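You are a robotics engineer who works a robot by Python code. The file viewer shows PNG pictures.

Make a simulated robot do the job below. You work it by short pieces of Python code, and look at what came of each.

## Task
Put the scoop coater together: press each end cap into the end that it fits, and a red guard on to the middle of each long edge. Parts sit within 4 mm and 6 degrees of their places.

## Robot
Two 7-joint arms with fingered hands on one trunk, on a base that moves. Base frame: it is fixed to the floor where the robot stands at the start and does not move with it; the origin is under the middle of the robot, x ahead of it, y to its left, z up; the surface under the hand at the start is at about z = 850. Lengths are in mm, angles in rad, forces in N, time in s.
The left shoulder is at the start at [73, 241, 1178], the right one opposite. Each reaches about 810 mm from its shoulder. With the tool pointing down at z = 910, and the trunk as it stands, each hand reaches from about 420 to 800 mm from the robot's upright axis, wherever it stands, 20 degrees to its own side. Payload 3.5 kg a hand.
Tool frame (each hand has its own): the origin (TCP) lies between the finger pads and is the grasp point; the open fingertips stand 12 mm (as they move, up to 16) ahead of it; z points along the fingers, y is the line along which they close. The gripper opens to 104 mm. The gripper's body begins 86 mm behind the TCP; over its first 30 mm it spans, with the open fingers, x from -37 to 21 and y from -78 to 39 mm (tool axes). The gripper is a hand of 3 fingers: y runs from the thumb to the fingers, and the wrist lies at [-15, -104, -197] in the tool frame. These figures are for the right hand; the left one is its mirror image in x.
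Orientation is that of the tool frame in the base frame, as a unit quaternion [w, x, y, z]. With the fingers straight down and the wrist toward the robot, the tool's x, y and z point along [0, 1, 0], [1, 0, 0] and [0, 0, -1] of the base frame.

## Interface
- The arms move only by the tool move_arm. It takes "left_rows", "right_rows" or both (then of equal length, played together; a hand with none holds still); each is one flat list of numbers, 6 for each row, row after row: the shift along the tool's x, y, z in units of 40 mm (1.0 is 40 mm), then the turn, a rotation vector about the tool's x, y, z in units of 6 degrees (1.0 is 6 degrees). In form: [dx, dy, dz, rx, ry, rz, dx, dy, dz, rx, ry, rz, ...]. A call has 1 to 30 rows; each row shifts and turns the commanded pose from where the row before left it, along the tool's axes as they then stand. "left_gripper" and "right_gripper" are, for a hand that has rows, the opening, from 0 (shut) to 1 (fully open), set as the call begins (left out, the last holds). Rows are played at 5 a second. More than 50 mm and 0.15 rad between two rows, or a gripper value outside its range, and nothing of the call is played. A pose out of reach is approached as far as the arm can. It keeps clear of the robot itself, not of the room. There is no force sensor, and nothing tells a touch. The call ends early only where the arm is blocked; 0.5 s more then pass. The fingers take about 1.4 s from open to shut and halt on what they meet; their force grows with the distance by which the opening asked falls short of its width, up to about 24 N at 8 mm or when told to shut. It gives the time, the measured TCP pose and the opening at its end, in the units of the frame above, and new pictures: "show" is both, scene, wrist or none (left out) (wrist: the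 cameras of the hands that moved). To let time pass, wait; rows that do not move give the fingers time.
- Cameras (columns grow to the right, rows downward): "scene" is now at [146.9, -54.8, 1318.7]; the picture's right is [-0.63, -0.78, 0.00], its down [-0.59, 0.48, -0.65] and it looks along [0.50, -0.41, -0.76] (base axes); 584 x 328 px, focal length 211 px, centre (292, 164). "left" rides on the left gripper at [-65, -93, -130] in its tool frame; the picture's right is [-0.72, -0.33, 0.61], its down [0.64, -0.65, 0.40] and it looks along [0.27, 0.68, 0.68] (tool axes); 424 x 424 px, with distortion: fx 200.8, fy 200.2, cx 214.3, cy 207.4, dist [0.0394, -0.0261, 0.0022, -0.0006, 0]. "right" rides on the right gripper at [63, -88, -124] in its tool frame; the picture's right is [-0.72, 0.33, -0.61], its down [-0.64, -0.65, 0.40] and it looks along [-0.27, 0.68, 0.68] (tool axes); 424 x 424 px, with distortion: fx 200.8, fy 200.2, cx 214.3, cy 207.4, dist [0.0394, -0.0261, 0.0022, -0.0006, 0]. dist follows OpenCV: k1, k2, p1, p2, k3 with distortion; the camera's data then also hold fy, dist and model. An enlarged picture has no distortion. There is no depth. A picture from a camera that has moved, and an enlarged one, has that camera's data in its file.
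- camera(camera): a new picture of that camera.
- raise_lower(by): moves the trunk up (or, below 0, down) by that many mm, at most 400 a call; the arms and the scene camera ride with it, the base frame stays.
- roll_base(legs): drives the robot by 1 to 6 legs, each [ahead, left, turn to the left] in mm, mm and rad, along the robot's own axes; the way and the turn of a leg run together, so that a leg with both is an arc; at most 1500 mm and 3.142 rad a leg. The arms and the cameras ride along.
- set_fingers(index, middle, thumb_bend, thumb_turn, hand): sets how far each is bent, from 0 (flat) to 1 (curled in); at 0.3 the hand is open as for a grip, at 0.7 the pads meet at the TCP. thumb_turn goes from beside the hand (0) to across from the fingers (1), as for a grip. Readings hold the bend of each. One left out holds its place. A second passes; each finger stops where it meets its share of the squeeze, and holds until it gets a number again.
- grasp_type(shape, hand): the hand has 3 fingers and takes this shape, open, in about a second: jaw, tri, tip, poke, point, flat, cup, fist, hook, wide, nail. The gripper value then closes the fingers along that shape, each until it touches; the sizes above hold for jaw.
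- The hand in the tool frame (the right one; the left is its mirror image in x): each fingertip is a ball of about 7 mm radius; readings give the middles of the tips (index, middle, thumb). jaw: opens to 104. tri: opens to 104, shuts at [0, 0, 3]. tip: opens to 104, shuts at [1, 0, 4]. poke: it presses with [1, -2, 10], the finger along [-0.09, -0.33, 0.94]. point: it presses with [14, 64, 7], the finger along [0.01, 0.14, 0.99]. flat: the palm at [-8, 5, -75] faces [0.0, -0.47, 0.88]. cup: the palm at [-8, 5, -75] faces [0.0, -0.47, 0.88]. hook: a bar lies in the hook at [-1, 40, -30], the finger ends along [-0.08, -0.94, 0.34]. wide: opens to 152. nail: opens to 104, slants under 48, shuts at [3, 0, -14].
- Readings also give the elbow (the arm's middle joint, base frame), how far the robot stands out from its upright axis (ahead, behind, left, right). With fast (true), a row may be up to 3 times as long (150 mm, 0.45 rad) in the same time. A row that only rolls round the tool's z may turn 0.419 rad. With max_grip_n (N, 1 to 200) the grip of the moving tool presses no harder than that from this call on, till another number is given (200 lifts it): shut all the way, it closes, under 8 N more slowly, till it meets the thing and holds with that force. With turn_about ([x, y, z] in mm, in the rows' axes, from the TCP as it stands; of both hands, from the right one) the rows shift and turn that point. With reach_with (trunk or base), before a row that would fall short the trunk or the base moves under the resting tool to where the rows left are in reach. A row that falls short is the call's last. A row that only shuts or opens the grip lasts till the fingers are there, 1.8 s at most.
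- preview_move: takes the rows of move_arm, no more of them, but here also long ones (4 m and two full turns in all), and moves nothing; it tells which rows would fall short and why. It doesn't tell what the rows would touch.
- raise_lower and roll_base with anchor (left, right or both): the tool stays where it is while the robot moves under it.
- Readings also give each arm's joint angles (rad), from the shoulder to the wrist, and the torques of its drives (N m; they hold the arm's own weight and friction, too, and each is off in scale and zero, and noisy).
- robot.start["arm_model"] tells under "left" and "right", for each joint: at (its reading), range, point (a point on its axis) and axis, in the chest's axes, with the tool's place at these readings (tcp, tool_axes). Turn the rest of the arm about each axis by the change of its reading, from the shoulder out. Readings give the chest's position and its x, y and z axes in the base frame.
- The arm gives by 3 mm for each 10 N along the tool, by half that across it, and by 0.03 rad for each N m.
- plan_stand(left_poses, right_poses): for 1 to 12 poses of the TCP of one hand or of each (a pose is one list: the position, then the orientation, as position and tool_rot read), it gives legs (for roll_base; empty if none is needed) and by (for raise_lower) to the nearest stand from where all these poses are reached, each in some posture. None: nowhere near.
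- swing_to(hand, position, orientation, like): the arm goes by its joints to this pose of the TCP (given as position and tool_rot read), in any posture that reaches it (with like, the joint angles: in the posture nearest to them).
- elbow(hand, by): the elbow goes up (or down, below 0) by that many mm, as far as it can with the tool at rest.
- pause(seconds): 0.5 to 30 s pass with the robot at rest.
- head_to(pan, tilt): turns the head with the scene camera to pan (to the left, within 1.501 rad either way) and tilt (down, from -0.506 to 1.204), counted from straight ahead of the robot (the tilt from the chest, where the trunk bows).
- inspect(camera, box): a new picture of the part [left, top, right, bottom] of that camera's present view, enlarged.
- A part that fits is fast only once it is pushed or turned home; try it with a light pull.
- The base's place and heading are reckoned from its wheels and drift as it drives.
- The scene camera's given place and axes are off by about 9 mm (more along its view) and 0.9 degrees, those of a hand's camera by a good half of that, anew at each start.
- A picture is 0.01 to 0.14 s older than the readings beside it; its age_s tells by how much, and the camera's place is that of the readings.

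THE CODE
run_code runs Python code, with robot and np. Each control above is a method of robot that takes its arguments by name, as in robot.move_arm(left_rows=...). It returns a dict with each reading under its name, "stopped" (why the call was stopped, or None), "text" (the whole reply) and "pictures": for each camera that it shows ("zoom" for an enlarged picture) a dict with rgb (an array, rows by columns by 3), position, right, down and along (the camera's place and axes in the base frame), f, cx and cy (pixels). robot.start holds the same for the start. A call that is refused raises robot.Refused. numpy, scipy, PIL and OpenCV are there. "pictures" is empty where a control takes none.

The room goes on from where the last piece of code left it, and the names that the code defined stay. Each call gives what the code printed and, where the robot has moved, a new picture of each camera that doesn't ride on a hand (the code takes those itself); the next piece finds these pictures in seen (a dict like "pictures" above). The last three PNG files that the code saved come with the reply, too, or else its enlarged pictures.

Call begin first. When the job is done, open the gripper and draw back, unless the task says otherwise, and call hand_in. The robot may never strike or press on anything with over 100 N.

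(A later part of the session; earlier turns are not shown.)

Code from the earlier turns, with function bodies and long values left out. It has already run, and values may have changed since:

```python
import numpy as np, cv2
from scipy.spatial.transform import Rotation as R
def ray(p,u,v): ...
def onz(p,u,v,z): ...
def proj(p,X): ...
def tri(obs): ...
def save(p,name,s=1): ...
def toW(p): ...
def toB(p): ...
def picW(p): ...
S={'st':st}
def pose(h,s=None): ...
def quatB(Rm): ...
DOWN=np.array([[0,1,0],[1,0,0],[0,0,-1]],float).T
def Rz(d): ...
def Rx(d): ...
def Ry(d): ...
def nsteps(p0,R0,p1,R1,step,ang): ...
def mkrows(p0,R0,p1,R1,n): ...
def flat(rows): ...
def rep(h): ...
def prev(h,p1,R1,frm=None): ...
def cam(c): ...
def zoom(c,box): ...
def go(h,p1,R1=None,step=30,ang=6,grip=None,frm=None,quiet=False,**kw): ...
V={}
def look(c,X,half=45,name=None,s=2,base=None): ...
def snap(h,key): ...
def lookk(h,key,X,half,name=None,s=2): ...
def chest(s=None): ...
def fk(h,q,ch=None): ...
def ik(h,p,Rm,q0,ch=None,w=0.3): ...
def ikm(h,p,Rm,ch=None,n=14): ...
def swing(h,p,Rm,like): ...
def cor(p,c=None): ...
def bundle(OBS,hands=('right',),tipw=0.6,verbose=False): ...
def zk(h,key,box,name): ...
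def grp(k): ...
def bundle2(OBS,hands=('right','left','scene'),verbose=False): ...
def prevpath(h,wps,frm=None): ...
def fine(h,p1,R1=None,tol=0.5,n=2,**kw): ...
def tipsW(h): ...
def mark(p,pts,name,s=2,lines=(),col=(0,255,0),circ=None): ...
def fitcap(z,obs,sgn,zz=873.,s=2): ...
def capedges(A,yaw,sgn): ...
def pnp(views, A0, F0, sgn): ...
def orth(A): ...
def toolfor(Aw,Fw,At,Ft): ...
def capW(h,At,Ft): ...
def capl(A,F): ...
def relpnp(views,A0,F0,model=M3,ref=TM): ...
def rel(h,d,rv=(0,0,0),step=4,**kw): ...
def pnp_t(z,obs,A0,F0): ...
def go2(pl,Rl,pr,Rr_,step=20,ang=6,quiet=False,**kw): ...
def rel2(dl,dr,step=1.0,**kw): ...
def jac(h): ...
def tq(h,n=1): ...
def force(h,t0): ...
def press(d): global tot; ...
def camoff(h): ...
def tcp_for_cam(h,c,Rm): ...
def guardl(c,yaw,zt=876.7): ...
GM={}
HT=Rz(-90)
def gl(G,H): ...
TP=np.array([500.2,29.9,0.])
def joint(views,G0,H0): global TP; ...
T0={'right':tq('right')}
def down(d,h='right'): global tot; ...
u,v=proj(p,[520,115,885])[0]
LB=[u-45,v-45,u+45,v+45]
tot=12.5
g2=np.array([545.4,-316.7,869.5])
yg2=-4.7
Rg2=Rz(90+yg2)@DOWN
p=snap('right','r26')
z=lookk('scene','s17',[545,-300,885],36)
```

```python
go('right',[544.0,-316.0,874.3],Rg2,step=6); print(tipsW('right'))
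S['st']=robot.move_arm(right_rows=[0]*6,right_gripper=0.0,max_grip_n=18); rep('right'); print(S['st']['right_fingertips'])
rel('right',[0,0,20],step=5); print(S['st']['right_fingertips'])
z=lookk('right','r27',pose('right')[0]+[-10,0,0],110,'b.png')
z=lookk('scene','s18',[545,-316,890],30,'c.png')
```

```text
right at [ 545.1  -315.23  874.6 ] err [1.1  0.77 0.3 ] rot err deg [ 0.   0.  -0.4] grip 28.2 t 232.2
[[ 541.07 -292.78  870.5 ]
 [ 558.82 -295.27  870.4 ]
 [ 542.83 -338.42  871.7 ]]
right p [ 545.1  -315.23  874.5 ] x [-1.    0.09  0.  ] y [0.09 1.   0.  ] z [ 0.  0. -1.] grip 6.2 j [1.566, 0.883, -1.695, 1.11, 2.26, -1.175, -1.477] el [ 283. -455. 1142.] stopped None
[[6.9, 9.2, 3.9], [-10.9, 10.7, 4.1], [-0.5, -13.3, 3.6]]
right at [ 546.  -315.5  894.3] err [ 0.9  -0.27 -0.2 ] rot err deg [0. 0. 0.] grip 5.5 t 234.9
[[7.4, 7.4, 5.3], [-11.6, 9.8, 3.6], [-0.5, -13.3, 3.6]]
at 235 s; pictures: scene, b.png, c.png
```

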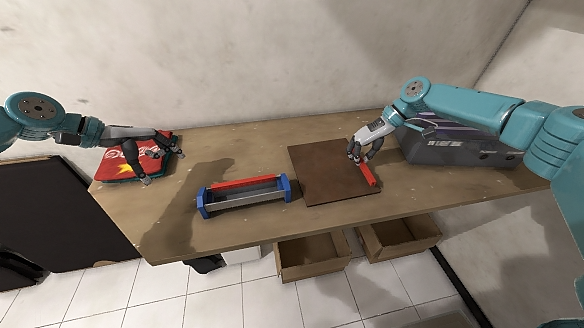

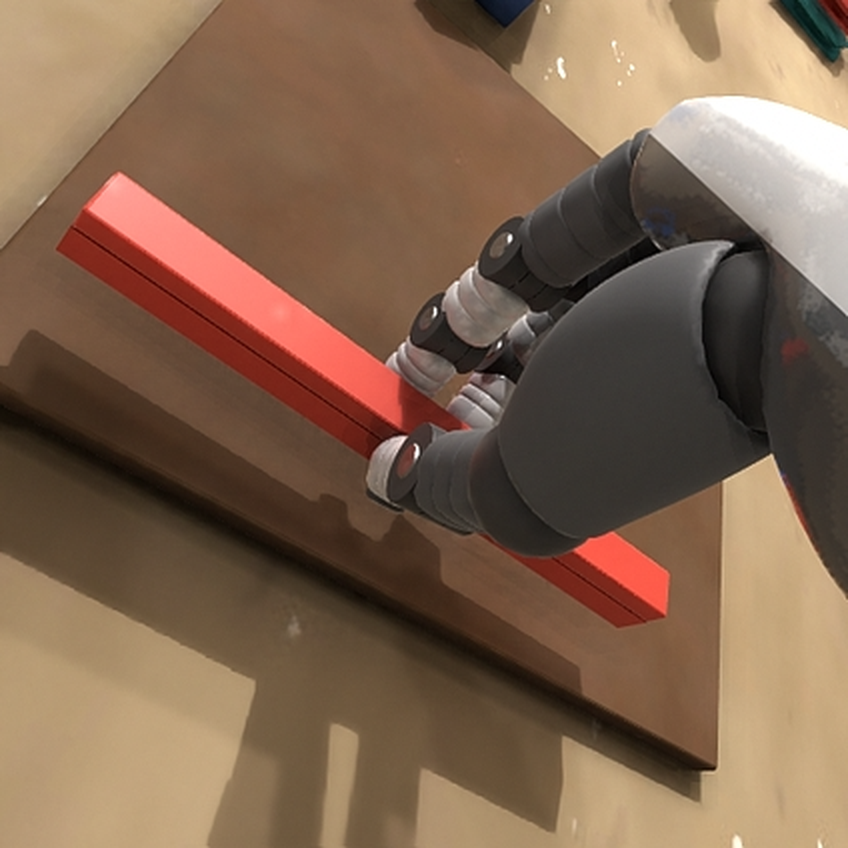

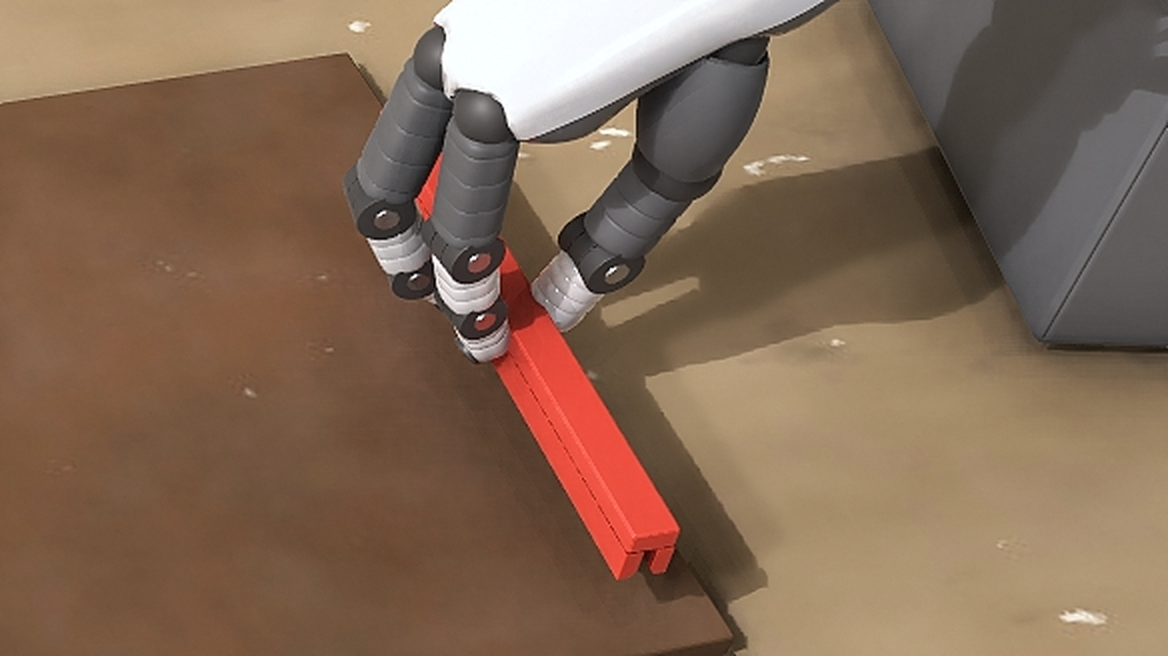

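```python
og=dict(nLt=(119,171),nRt=(83,208),nRb=(56,248),fLt=(669,573),fRt=(665,616),fRb=(619,628))
Gw,Hw=relpnp([(V['r27'],og),(V['s18'],dict(nLt=(633,535),nRt=(680,529),nLb=(617,580),nRb=(663,574)))],np.array([545,-316.,896.]),Rz(yg2),model=GM)
print(Gw,np.degrees(R.from_matrix(Hw).as_rotvec()))
pt,Rt=V['r27']['tcp'],V['r27']['R']
G2t=Rt.T@(Gw-pt); H2t=orth(Rt.T@Hw); print(G2t,H2t)
q=cor(V['s16']); a=onz(q,158/2,467/2,901.4); b=onz(q,936/2,323/2,901.4); q=cor(V['s14']); a0=onz(q,154/2,455/2,901.4); b0=onz(q,933/2,331/2,901.4); print(a,b,a0,b0)
d=a-b; d0=a0-b0; yawT=np.degrees(np.arctan2(-d[0],d[1])-np.arctan2(-d0[0],d0[1]))+TP[2]; mid=np.array([TP[0]-28.55,TP[1],901.4])+(a+b-a0-b0)/2; print(yawT,mid)
c=mid+Rz(yawT)@[28.55,0,0]; TP=np.array([c[0],c[1],yawT])
tg2,Rtg2=toolfor(mid+[0,0,16.7],Rz(yawT)@HT,G2t,H2t); print(tg2,Rtg2)
rel('right',[0,0,85],step=15)
go('right',[520,-120,985],Rz(40)@DOWN,step=25,ang=5)
go('right',tg2+[0,0,60],Rtg2,step=20,ang=5)
go('right',tg2+[0,0,15],Rtg2,step=7); rep('right')
G,H=capW('right',G2t,H2t); print(G)
z=lookk('right','r28',[480,45,900],135,'a.png')
z=lookk('scene','s19',[495,28,895],34,'b.png')
z=lookk('left','l19',[490,75,905],50,'c.png')
```

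```text
rms 0.32686468436575694 shift [-0.68  0.6  -0.2 ] rot [-1.72  0.83  3.66] cams [[ 0.48  0.09 -0.3   0.07  0.02  0.18]
 [-0.06  0.55  0.1  -0.05 -0.03  0.  ]]
[ 544.32 -315.4   895.8 ] [-1.75  0.76 -1.04]
[ 1.68 -0.05 -1.5 ] [[-1.    0.07 -0.01]
 [ 0.07  1.    0.03]
 [ 0.01  0.03 -1.  ]]
[467.97 128.59 901.4 ] [474.99 -71.05 901.4 ] [471.7  129.71 901.4 ] [472.38 -69.9  901.4 ]
1.8782486924688901 [471.75  28.18 901.4 ]
[471.78  26.49 916.62] [[ 0.04  1.    0.03]
 [ 1.   -0.04 -0.01]
 [-0.01  0.03 -1.  ]]
right at [ 544.59 -315.67  979.9 ] err [-1.4  -0.17  0.6 ] rot err deg [ 0.01 -0.11  0.  ] grip 5.5 t 236.5
right at [ 521.68 -117.1   984.8 ] err [ 1.68  2.9  -0.2 ] rot err deg [-0.33  0.47  0.14] grip 5.1 t 238.8
right at [472.02  23.52 977.4 ] err [ 0.23 -2.96  0.78] rot err deg [-0.06 -0.26  0.26] grip 5.2 t 241.9
right at [469.9   26.37 931.7 ] err [-1.88 -0.11  0.08] rot err deg [ 0.46  0.2  -0.15] grip 5.6 t 243.8
right p [469.9   26.37 931.7 ] x [ 0.04  1.   -0.  ] y [ 1.   -0.04  0.03] z [ 0.03 -0.   -1.  ] grip 5.6 j [1.876, 0.108, -1.918, 1.871, 0.963, -1.408, 1.943] el [ 370. -244. 1226.] stopped None
[469.88  28.06 933.2 ]
at 244 s; pictures: scene, a.png, b.png, c.png
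```

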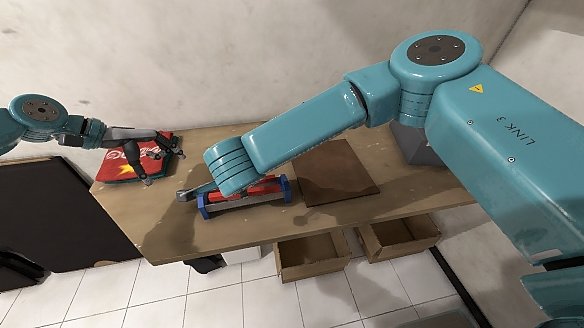

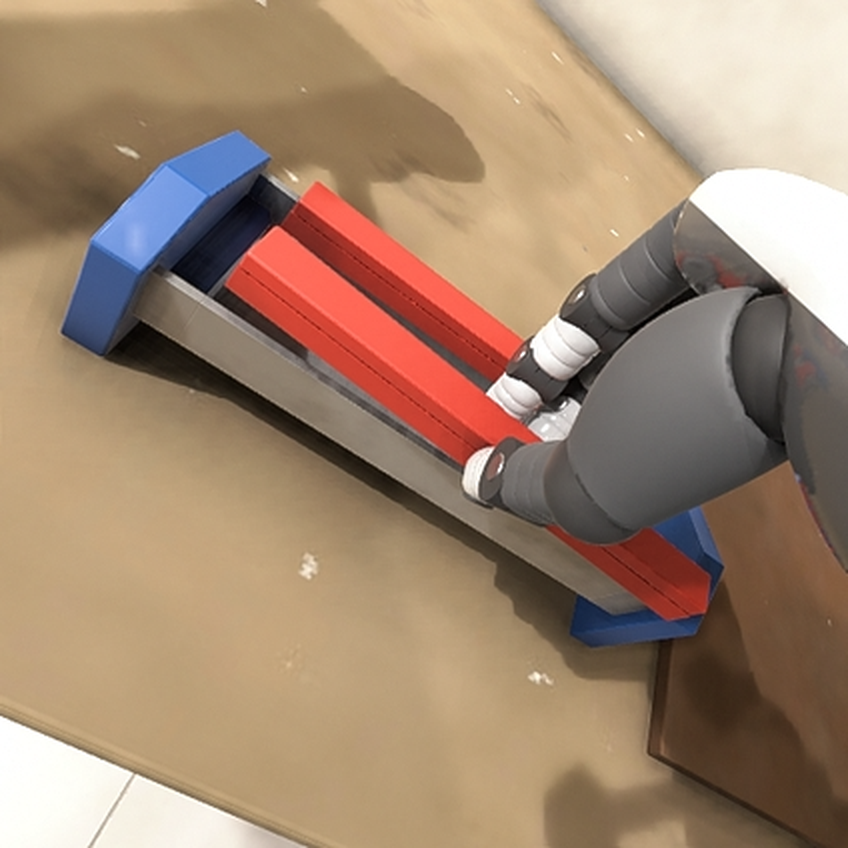

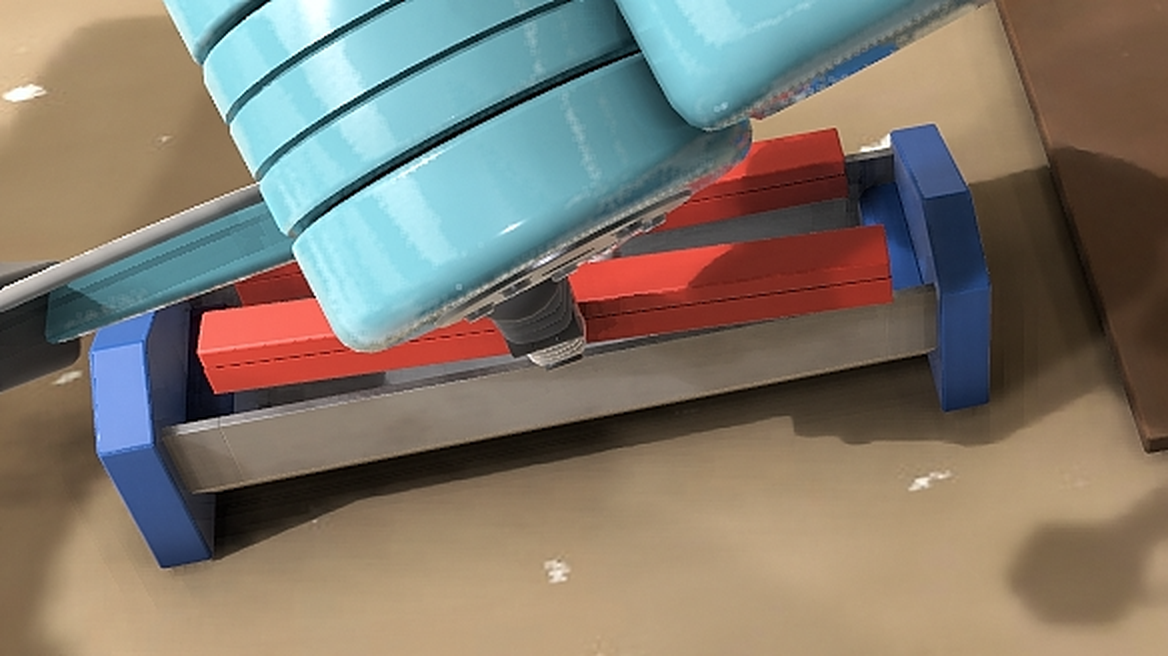

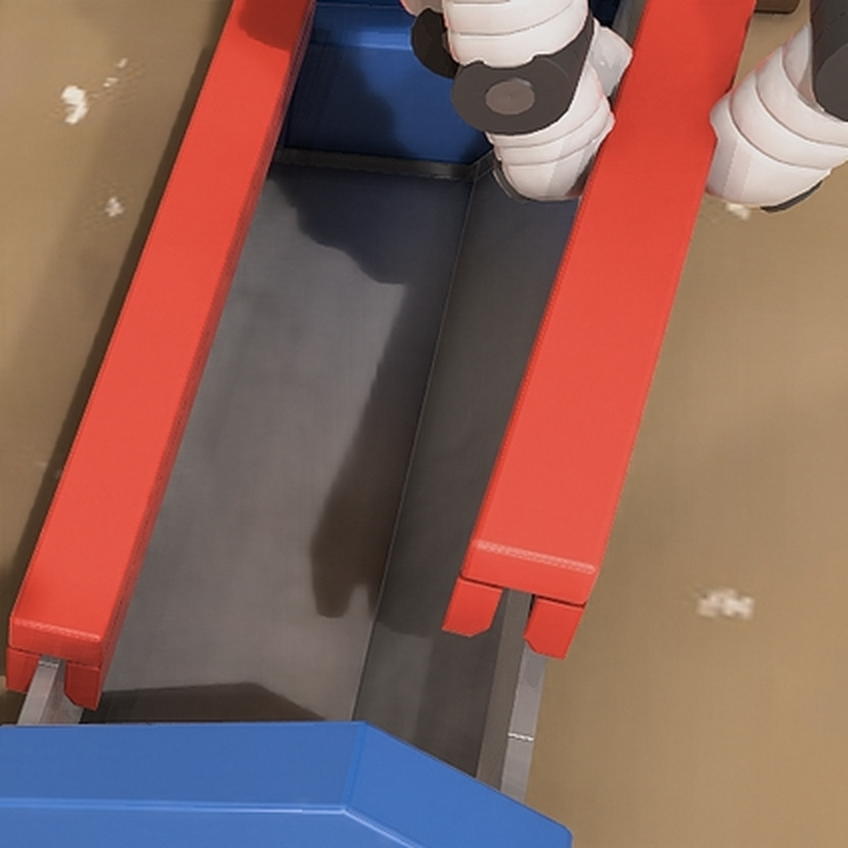

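```python
Gm,Hm=joint([(V['r28'],dict(LNis=(206,294),LNos=(198,302),LKo=(131,315),RKo=(612,614),LFi=(262,175),nLt=(277,225),nRt=(247,257),nRb=(226,287),fLt=(711,577),fRt=(705,614),fRb=(668,620))),
 (V['s19'],dict(LNi=(160,427),LNo=(163,436),LKo=(193,493),RNi=(934,284),RNo=(936,292),RKo=(937,351),RFo=(891,149),nLt=(201,313),nRt=(198,351),nRb=(214,393),fLt=(883,225),fRt=(891,263),fRb=(892,301))),
 (V['l19'],dict(LFos=(38,661),LFis=(58,664),LNis=(507,736),LNos=(533,739),RSis=(471,181),nLt=(471,540),nRt=(599,569),nLb=(442,630),nRb=(565,660)))],G,H)
```

```text
big res [(0, 'LNis', 0.8), (0, 'LNos', 0.9), (0, 'nRt', 0.8), (1, 'LKo', 0.8)] trough [499.69  29.62   2.1 ]
guard bottom centre (trough frame): mid [-29.96  -1.87 916.2 ] left [-23.51  82.88 914.97] right [-36.4  -86.62 917.42] rot [-0.82  0.27 -4.35]
at 244 s; pictures: none, as the robot has not moved
```

```python
print(S['st']['right_fingertips'])
rel('right',[1.3,1.9,-9],(0.82,0,4.35),step=2.5,ang=1.2); print(S['st']['right_fingertips'])
G=Gm+[1.3,1.9,-9]; H=Rz(TP[2])@HT
z=lookk('right','r29',[480,45,900],135,'a.png')
z=lookk('scene','s20',[495,28,895],34,'b.png')
z=lookk('left','l20',[490,75,905],50,'c.png')
```

```text
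[[3.8, 8.5, 3.8], [-10.4, 10.7, 3.7], [-1.0, -12.5, 3.8]]
right at [471.05  29.79 922.2 ] err [-0.15  1.52 -0.5 ] rot err deg [-0.03 -0.23 -0.01] grip 5.6 t 245.0
[[3.8, 8.5, 3.8], [-10.4, 10.7, 3.7], [-1.0, -12.5, 3.8]]
at 245 s; pictures: scene, a.png, b.png, c.png
```

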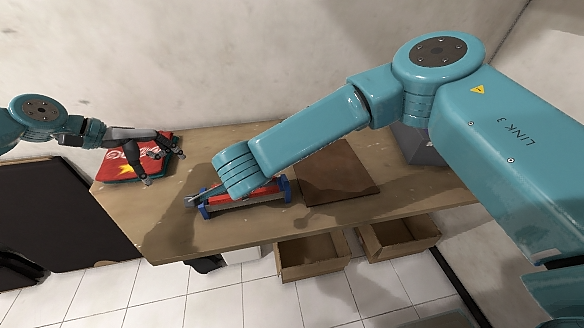

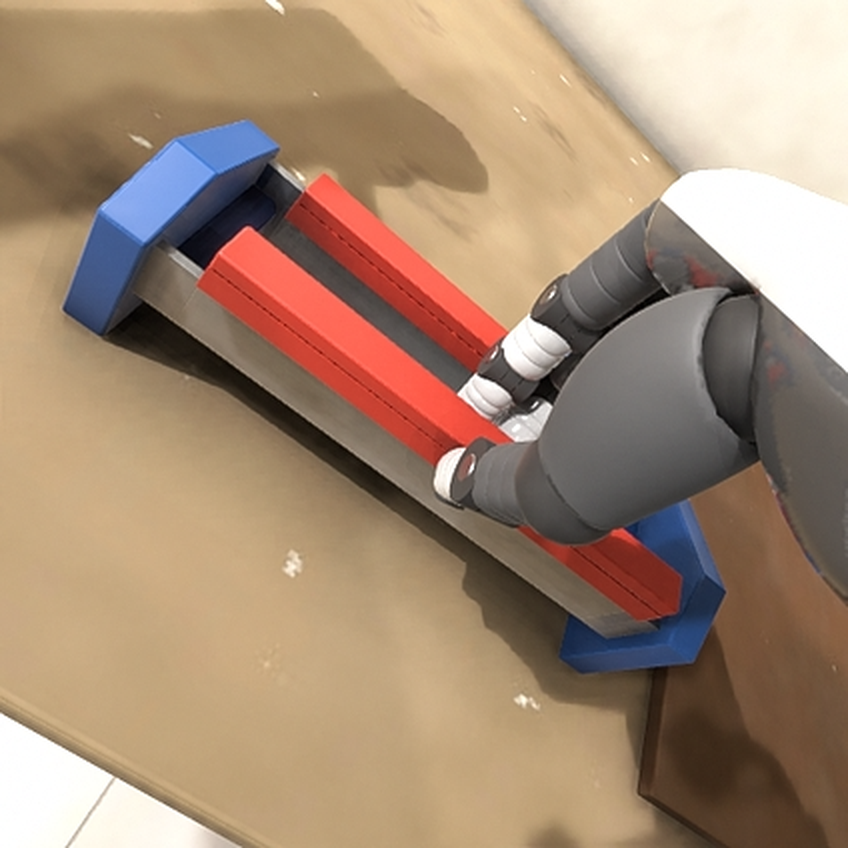

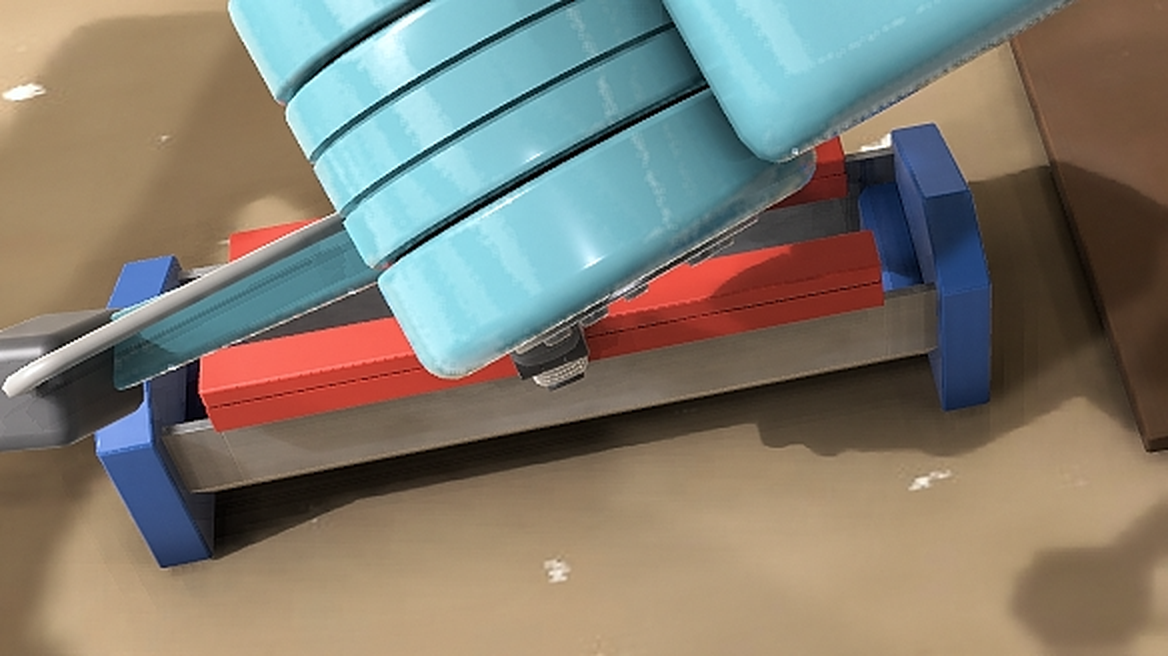

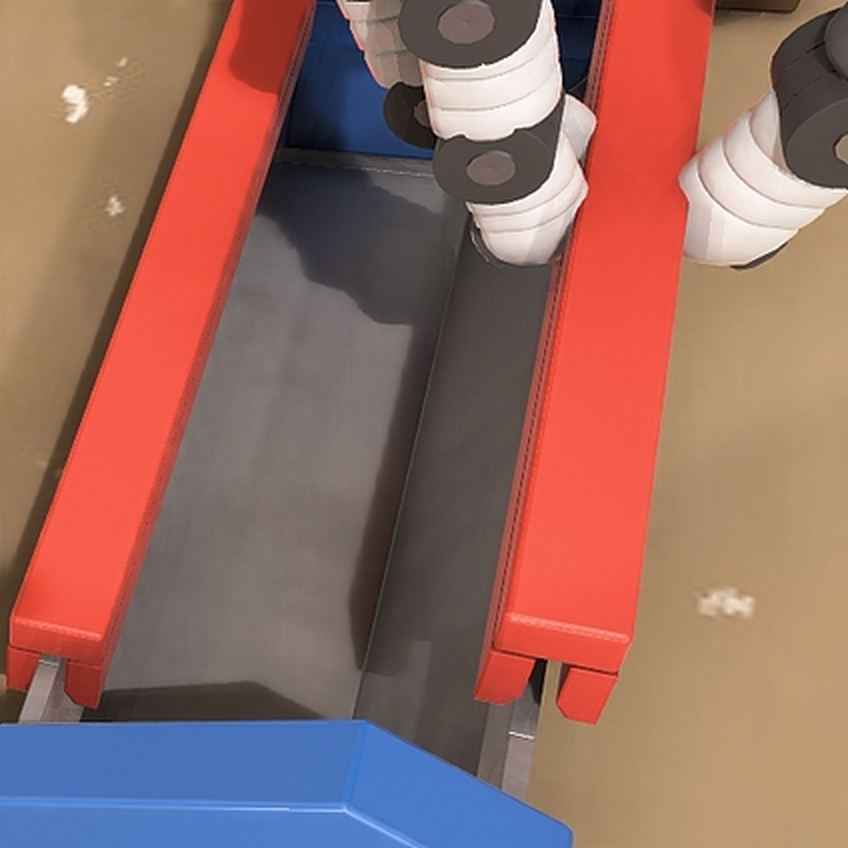

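```python
Gm,Hm=joint([(V['r29'],dict(LNi=(164,240),LNo=(156,247),LKo=(130,292),RKo=(607,638),LFi=(270,162),nLt=(249,225),nRt=(218,257),nRb=(197,287),fLt=(683,577),fRt=(678,614),fRb=(640,621))),
 (V['s20'],dict(LNi=(160,427),LNo=(163,436),LKo=(193,493),RNi=(934,284),RNo=(936,292),RKo=(937,351),RFo=(891,149),nLt=(201,354),nRt=(200,392),nRb=(216,432),fLt=(872,230),fRt=(881,265),fRb=(883,304))),
 (V['l20'],dict(LFos=(39,659),LFis=(59,662),LNis=(508,734),LNos=(534,737),nLt=(504,613),nRt=(634,636),nLb=(474,698),nRb=(597,725)))],G,H)
```

```text
big res [(0, 'LKo', 0.7)] trough [500.19  28.92   2.03]
guard bottom centre (trough frame): mid [-28.52   0.29 905.81] left [-28.98  85.29 906.1 ] right [-28.07 -84.7  905.53] rot [0.19 0.69 0.31]
at 245 s; pictures: none, as the robot has not moved
```

```python
T0={'right':tq('right')}; P0={'right':pose('right')[0]}; tot=0
for i in range(3):
    down(4)
    if force('right',T0['right'])[2]<-5: break
z=lookk('scene','s21',[495,28,895],34,'b.png')
z=lookk('left','l21',[490,90,900],45,'c.png')
```

```text
cmd 4 moved [ 1.23 -0.71 -2.8 ] F [ 1.  1. -2.] grip 5.6 [[3.8, 8.5, 3.8], [-10.4, 10.7, 3.7], [-1.0, -12.5, 3.8]] None
cmd 8 moved [ 0.92 -1.51 -7.3 ] F [ 1.  0. -1.] grip 5.6 [[3.8, 8.5, 3.8], [-10.4, 10.7, 3.7], [-1.0, -12.5, 3.8]] None
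cmd 12 moved [  2.24  -0.64 -11.4 ] F [ 2.  1. -2.] grip 5.6 [[3.8, 8.5, 3.8], [-10.4, 10.7, 3.7], [-1.0, -12.5, 3.8]] None
at 248 s; pictures: scene, b.png, c.png
```

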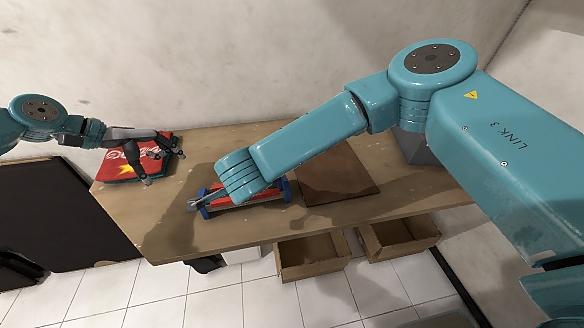

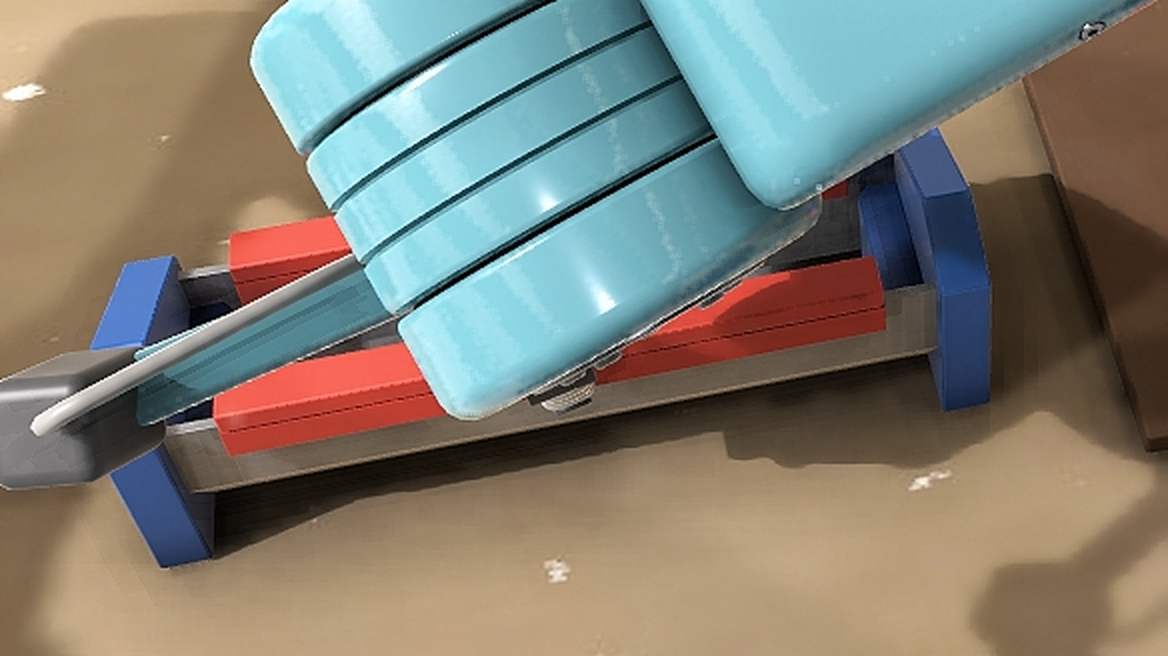

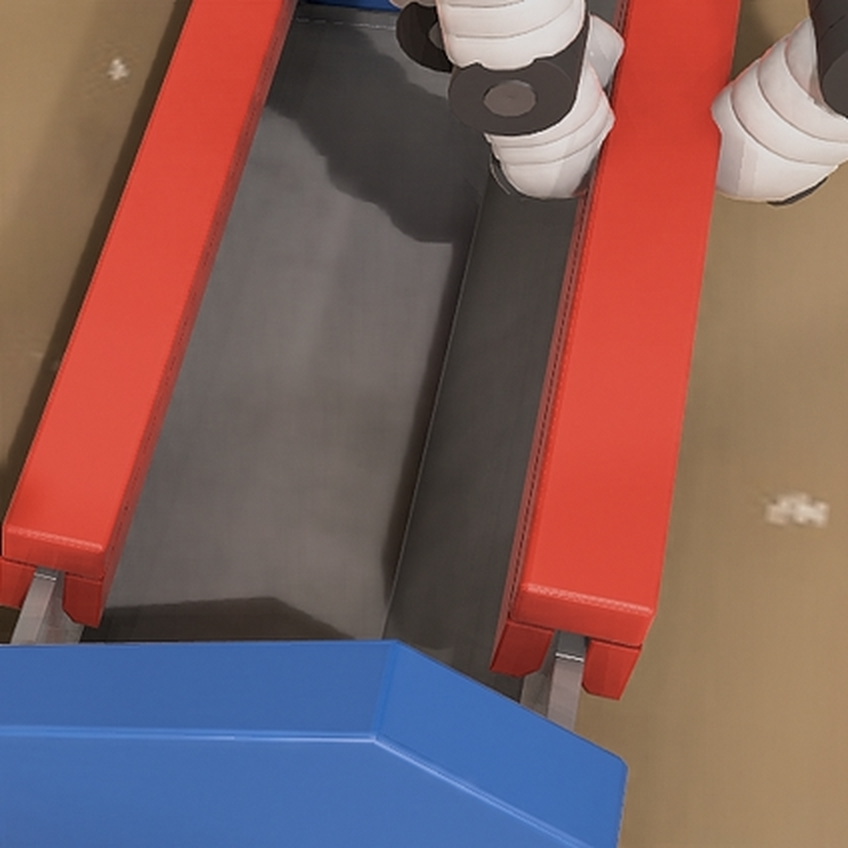

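```python
for i in range(9):
    down(2)
    if force('right',T0['right'])[2]<-20 or S['st']['stopped']: break
S['st']=robot.pause(seconds=0.7)
p=cam('left'); u,v=proj(p,[490,110,890])[0]; LB=[u-48,v-48,u+48,v+48]
z=zoom('left',LB); save(z,'a.png',2)
z=lookk('scene','s21',[495,28,895],34,'b.png')
```

```text
cmd 14 moved [  1.86   1.95 -14.2 ] F [ 3.  0. -3.] grip 5.6 [[3.8, 8.5, 3.8], [-11.2, 9.9, 2.0], [-1.0, -12.5, 3.8]] None
cmd 16 moved [  2.33  -0.2  -15.5 ] F [ 3.  1. -4.] grip 5.6 [[3.8, 8.5, 3.8], [-11.2, 9.9, 2.0], [-1.0, -12.5, 3.8]] None
cmd 18 moved [  2.05  -0.69 -15.7 ] F [ 2.  1. -5.] grip 5.6 [[3.8, 8.5, 3.8], [-11.2, 9.9, 2.0], [-1.0, -12.5, 3.8]] None
cmd 20 moved [  1.36  -0.05 -15.  ] F [ 3.  3. -9.] grip 5.6 [[3.8, 8.5, 3.8], [-12.5, 10.2, 2.8], [-1.0, -12.5, 3.8]] None
cmd 22 moved [  1.46  -0.02 -15.4 ] F [  6.   3. -15.] grip 5.6 [[3.8, 8.5, 3.8], [-12.5, 10.2, 2.8], [-1.0, -12.5, 3.8]] None
cmd 24 moved [  0.97  -0.15 -16.1 ] F [  5.   3. -16.] grip 5.6 [[3.8, 8.5, 3.8], [-12.5, 10.2, 2.8], [-1.0, -12.5, 3.8]] None
cmd 26 moved [  0.27  -0.24 -15.9 ] F [  6.   3. -20.] grip 5.6 [[4.0, 8.3, 3.7], [-12.0, 9.5, 3.7], [-1.0, -12.5, 3.8]] None
cmd 28 moved [  1.65   0.03 -17.4 ] F [  5.   3. -21.] grip 6.3 [[4.0, 8.3, 3.7], [-10.7, 9.3, 1.8], [-1.4, -14.0, 3.0]] None
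at 254 s; pictures: scene, a.png, b.png
```

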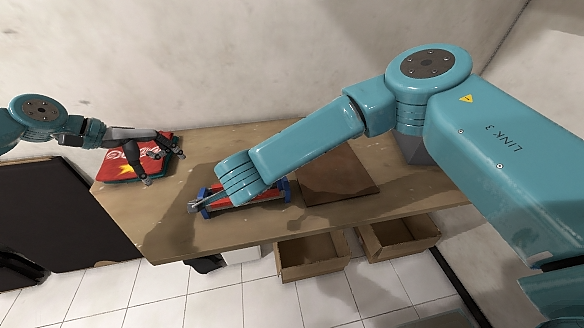

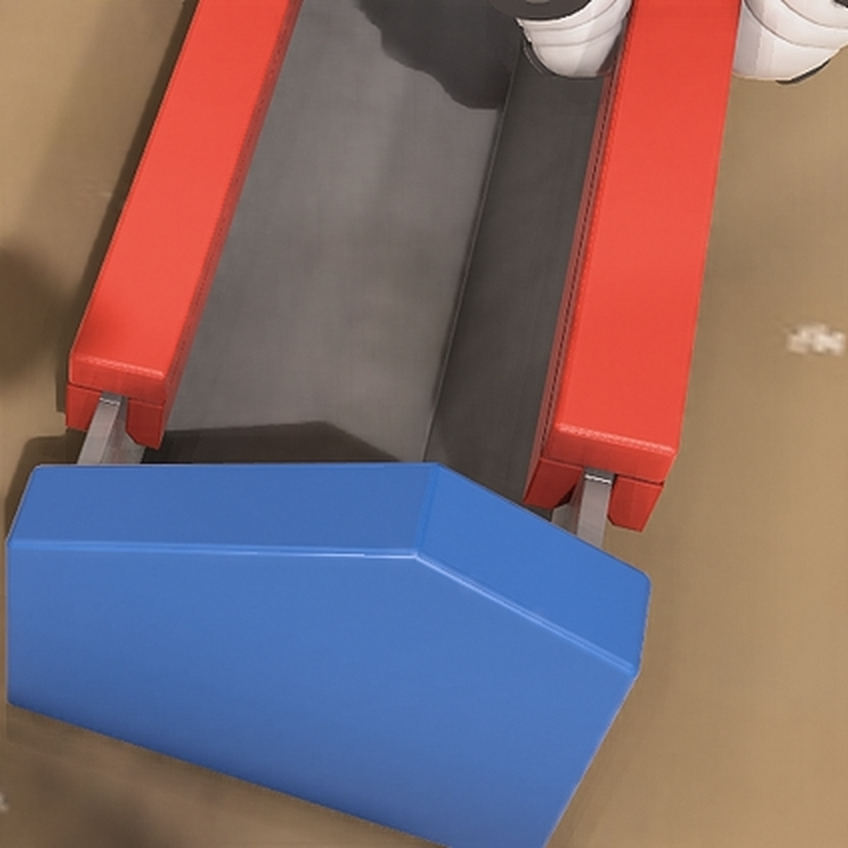

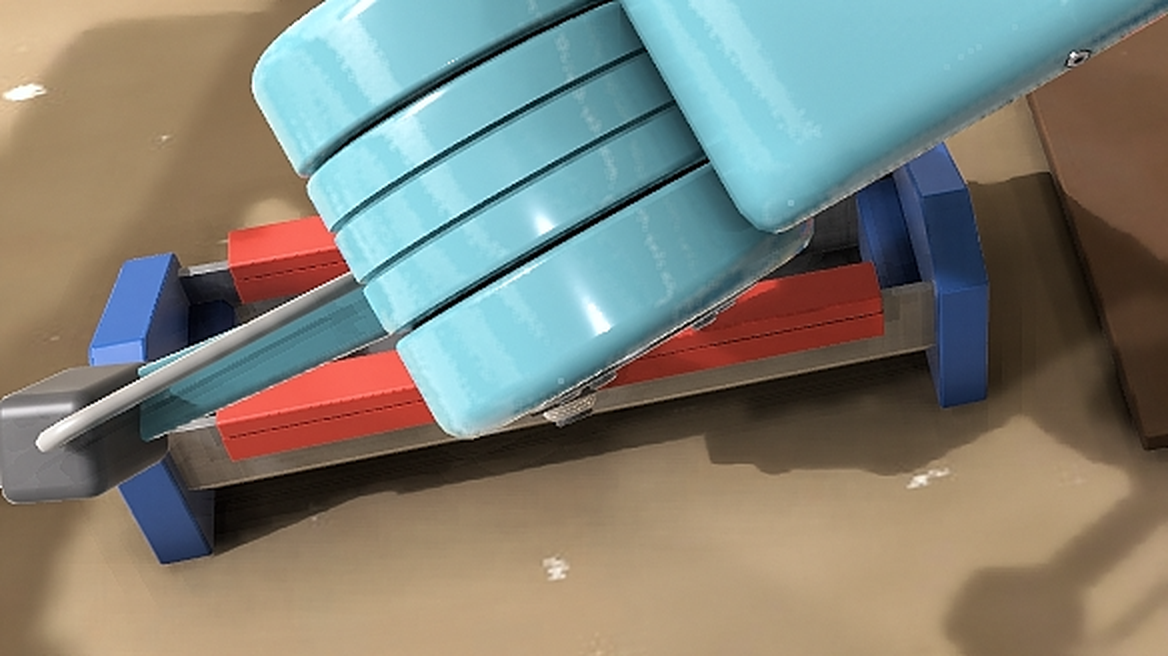

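```python
rel('right',[0,0,tot-16],step=2); tot=16
down(-2); down(-2)
z=zoom('left',LB); save(z,'a.png',2)
z=lookk('scene','s21',[495,28,895],34,'b.png')
```

```text
right at [472.73  29.72 906.1 ] err [  0.05  -0.19 -10.7 ] rot err deg [-0.28  0.2  -0.  ] grip 5.9 t 255.2
cmd 14 moved [  1.68  -0.48 -14.6 ] F [ 1. -0.  0.] grip 5.8 [[4.5, 8.8, 3.9], [-11.1, 10.1, 3.1], [-0.8, -12.4, 2.7]] None
cmd 12 moved [  1.4   -0.97 -12.4 ] F [-0. -0.  2.] grip 5.4 [[4.5, 8.8, 3.9], [-11.1, 10.1, 3.1], [-0.8, -12.4, 2.7]] None
at 257 s; pictures: scene, a.png, b.png
```

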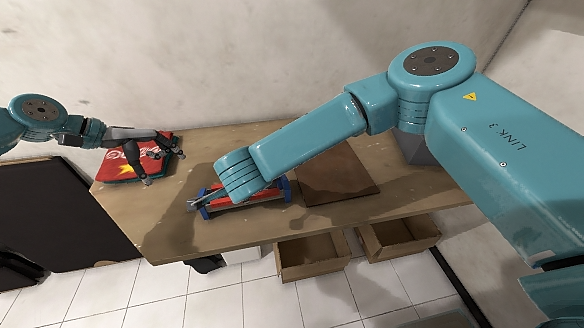

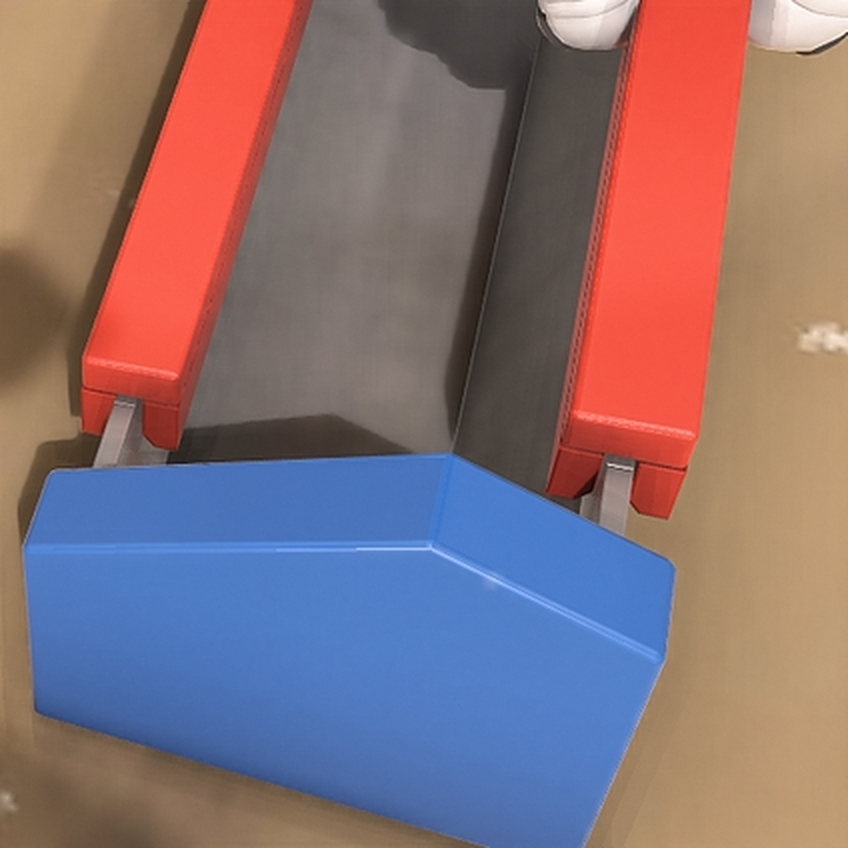

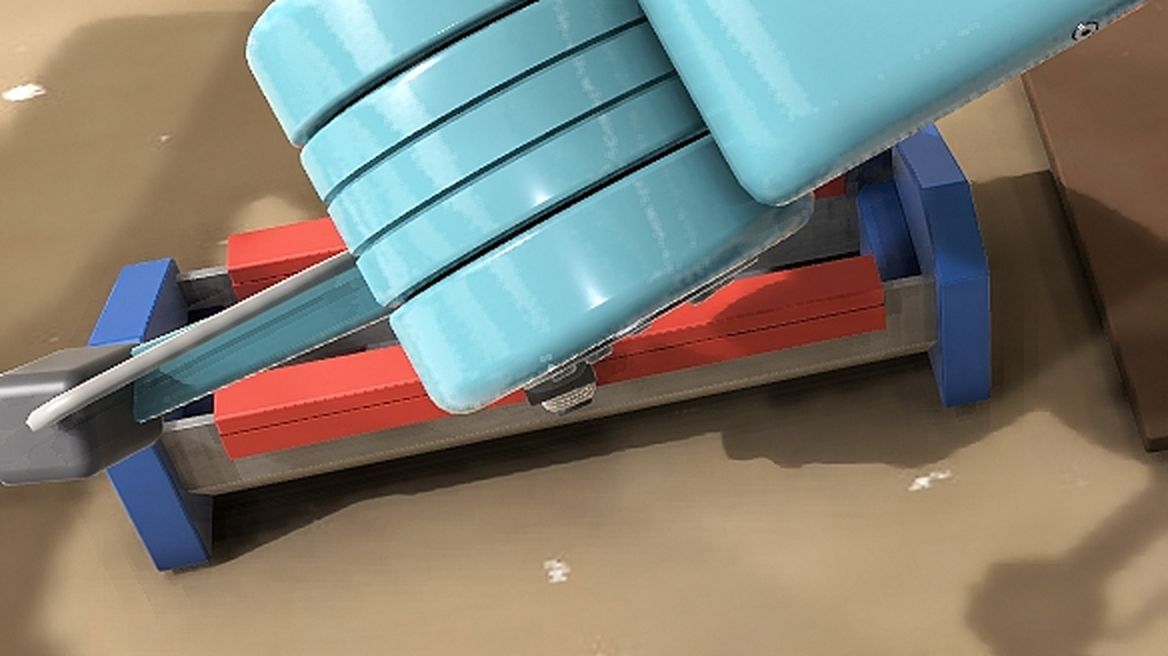

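```python
down(2.2); down(2.2)
S['st']=robot.move_arm(right_rows=[0]*6,right_gripper=0.28); rep('right')
rel('right',[0,0,75],step=10)
go('right',[560,-160,965],Rz(40)@Rx(25)@DOWN,step=25,grip=1.0); rep('right')
z=lookk('right','rF',[500,-30,890],55,'a.png')
z=lookk('left','lF',[500,90,890],55,'b.png')
z=lookk('scene','sF',[500,28,885],32,'c.png')
```

```text
cmd 14.2 moved [  1.18   0.22 -13.5 ] F [ 1.  1. -0.] grip 5.4 [[4.5, 8.8, 3.9], [-11.1, 10.1, 3.1], [-0.8, -12.4, 2.7]] None
cmd 16.4 moved [  1.51  -0.22 -14.6 ] F [ 1.  1. -1.] grip 5.3 [[4.5, 8.8, 3.9], [-11.1, 10.1, 3.1], [-0.8, -12.4, 2.7]] None
right p [472.75  29.62 907.1 ] x [-0.03  1.    0.01] y [1.   0.03 0.03] z [ 0.03  0.01 -1.  ] grip 30.2 j [1.831, 0.119, -1.962, 1.859, 0.883, -1.328, 1.911] el [ 370. -250. 1206.] stopped None
right at [473.15  29.32 983.  ] err [ 0.39 -0.31  0.9 ] rot err deg [ 0.07  0.09 -0.07] grip 30.7 t 261.5
right at [ 560.06 -157.72  965.2 ] err [0.06 2.28 0.2 ] rot err deg [-0.04  0.14  0.45] grip 98.5 t 263.8
right p [ 560.06 -157.72  965.2 ] x [-0.59  0.69  0.42] y [ 0.76  0.65 -0.  ] z [-0.28  0.32 -0.91] grip 98.5 j [1.66, 0.803, -1.623, 1.415, 2.077, -0.88, -0.159] el [ 302. -435. 1164.] stopped None
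at 264 s; pictures: scene, a.png, b.png, c.png
```

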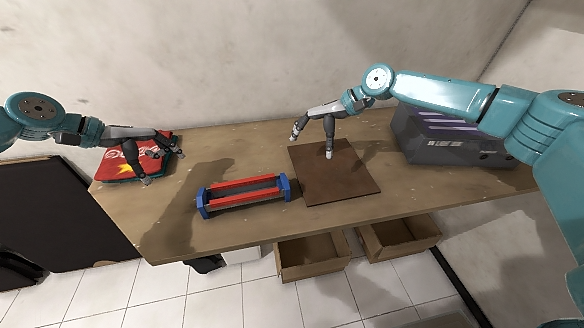

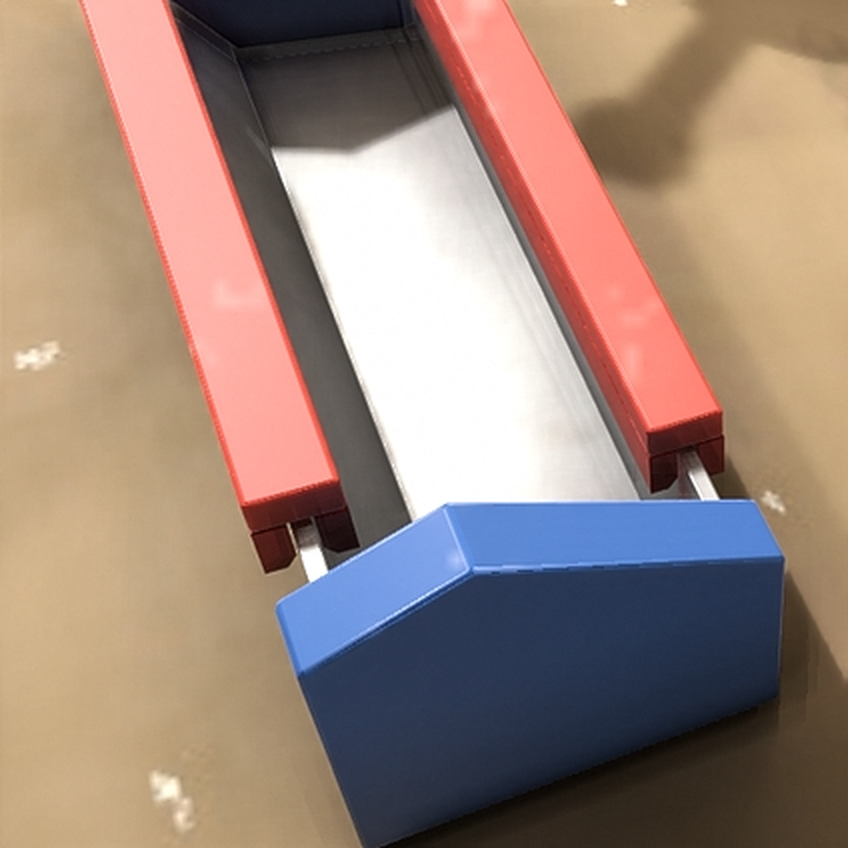

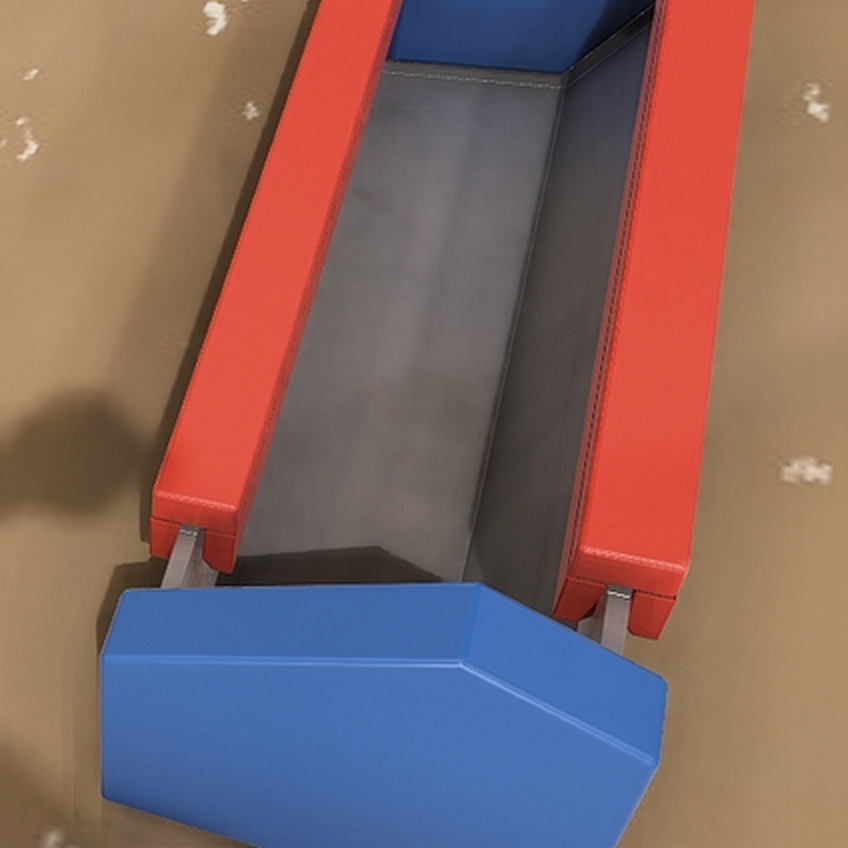

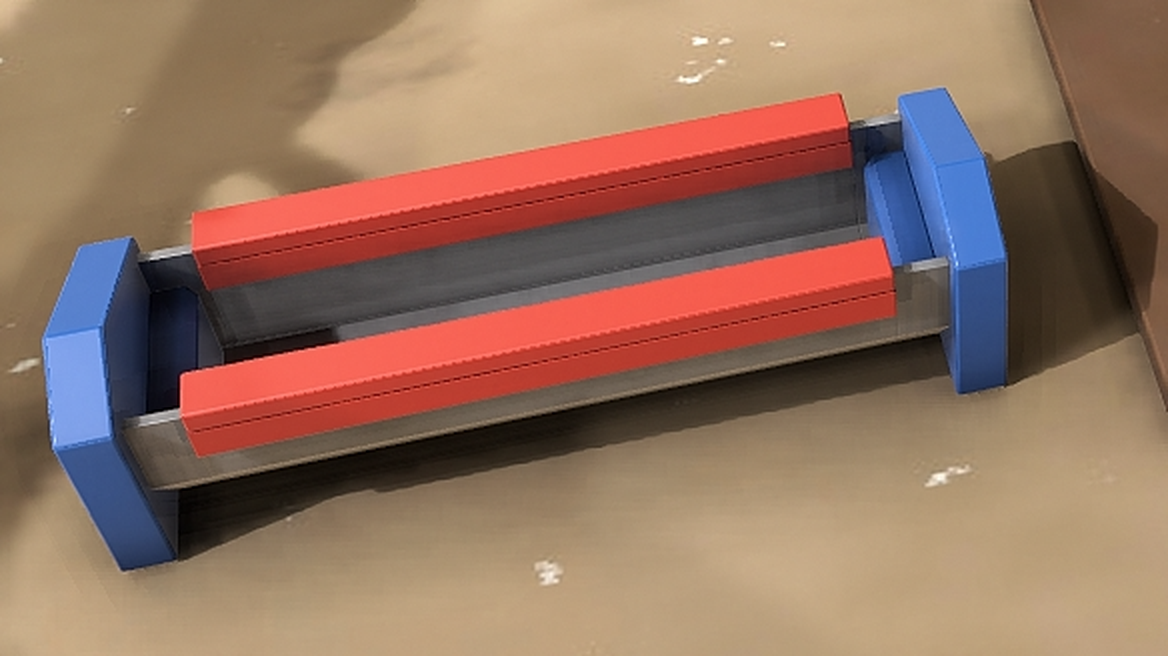

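```python
q=cor(V['sF'])
for nm,zz,pts in(('near',901.4,[(124,427),(184,432),(894,290),(948,265)]),('far',893.4,[(139,261),(197,266),(851,140),(900,120)])):
    P=[onz(q,u/2,v/2,zz) for u,v in pts]; d=P[0]-P[3]; d/=np.linalg.norm(d)
    print(nm,'end gaps',(P[0]-P[1])@d,(P[2]-P[3])@d,'trough len',np.linalg.norm(P[0]-P[3]),'mid',(P[0]+P[3])/2,'yaw',np.degrees(np.arctan2(-d[0],d[1])))
S['st']=robot.grasp_type(shape='jaw',hand='left')
go2([500,270,1060],DOWN,[500,-250,1060],DOWN,step=20,left_gripper=1.0,right_gripper=1.0)
S['st']=robot.pause(seconds=2)
z=lookk('scene','tmp',[500,28,885],32,'a.png')
z=zoom('scene',[60,70,560,300]); save(z,'b.png',2)
```

```text
near end gaps 13.670413865541464 14.859488626535818 trough len 199.2491755397149 mid [471.92  29.53 901.4 ] yaw 2.849079083161975
far end gaps 14.343890176680745 14.397298803478572 trough len 199.25619598502658 mid [529.    32.68 893.4 ] yaw 2.999481252840513
L [ 499.47  270.04 1059.3 ] R [ 500.28 -251.48 1060.5 ] None
at 270 s; pictures: scene, a.png, b.png
```

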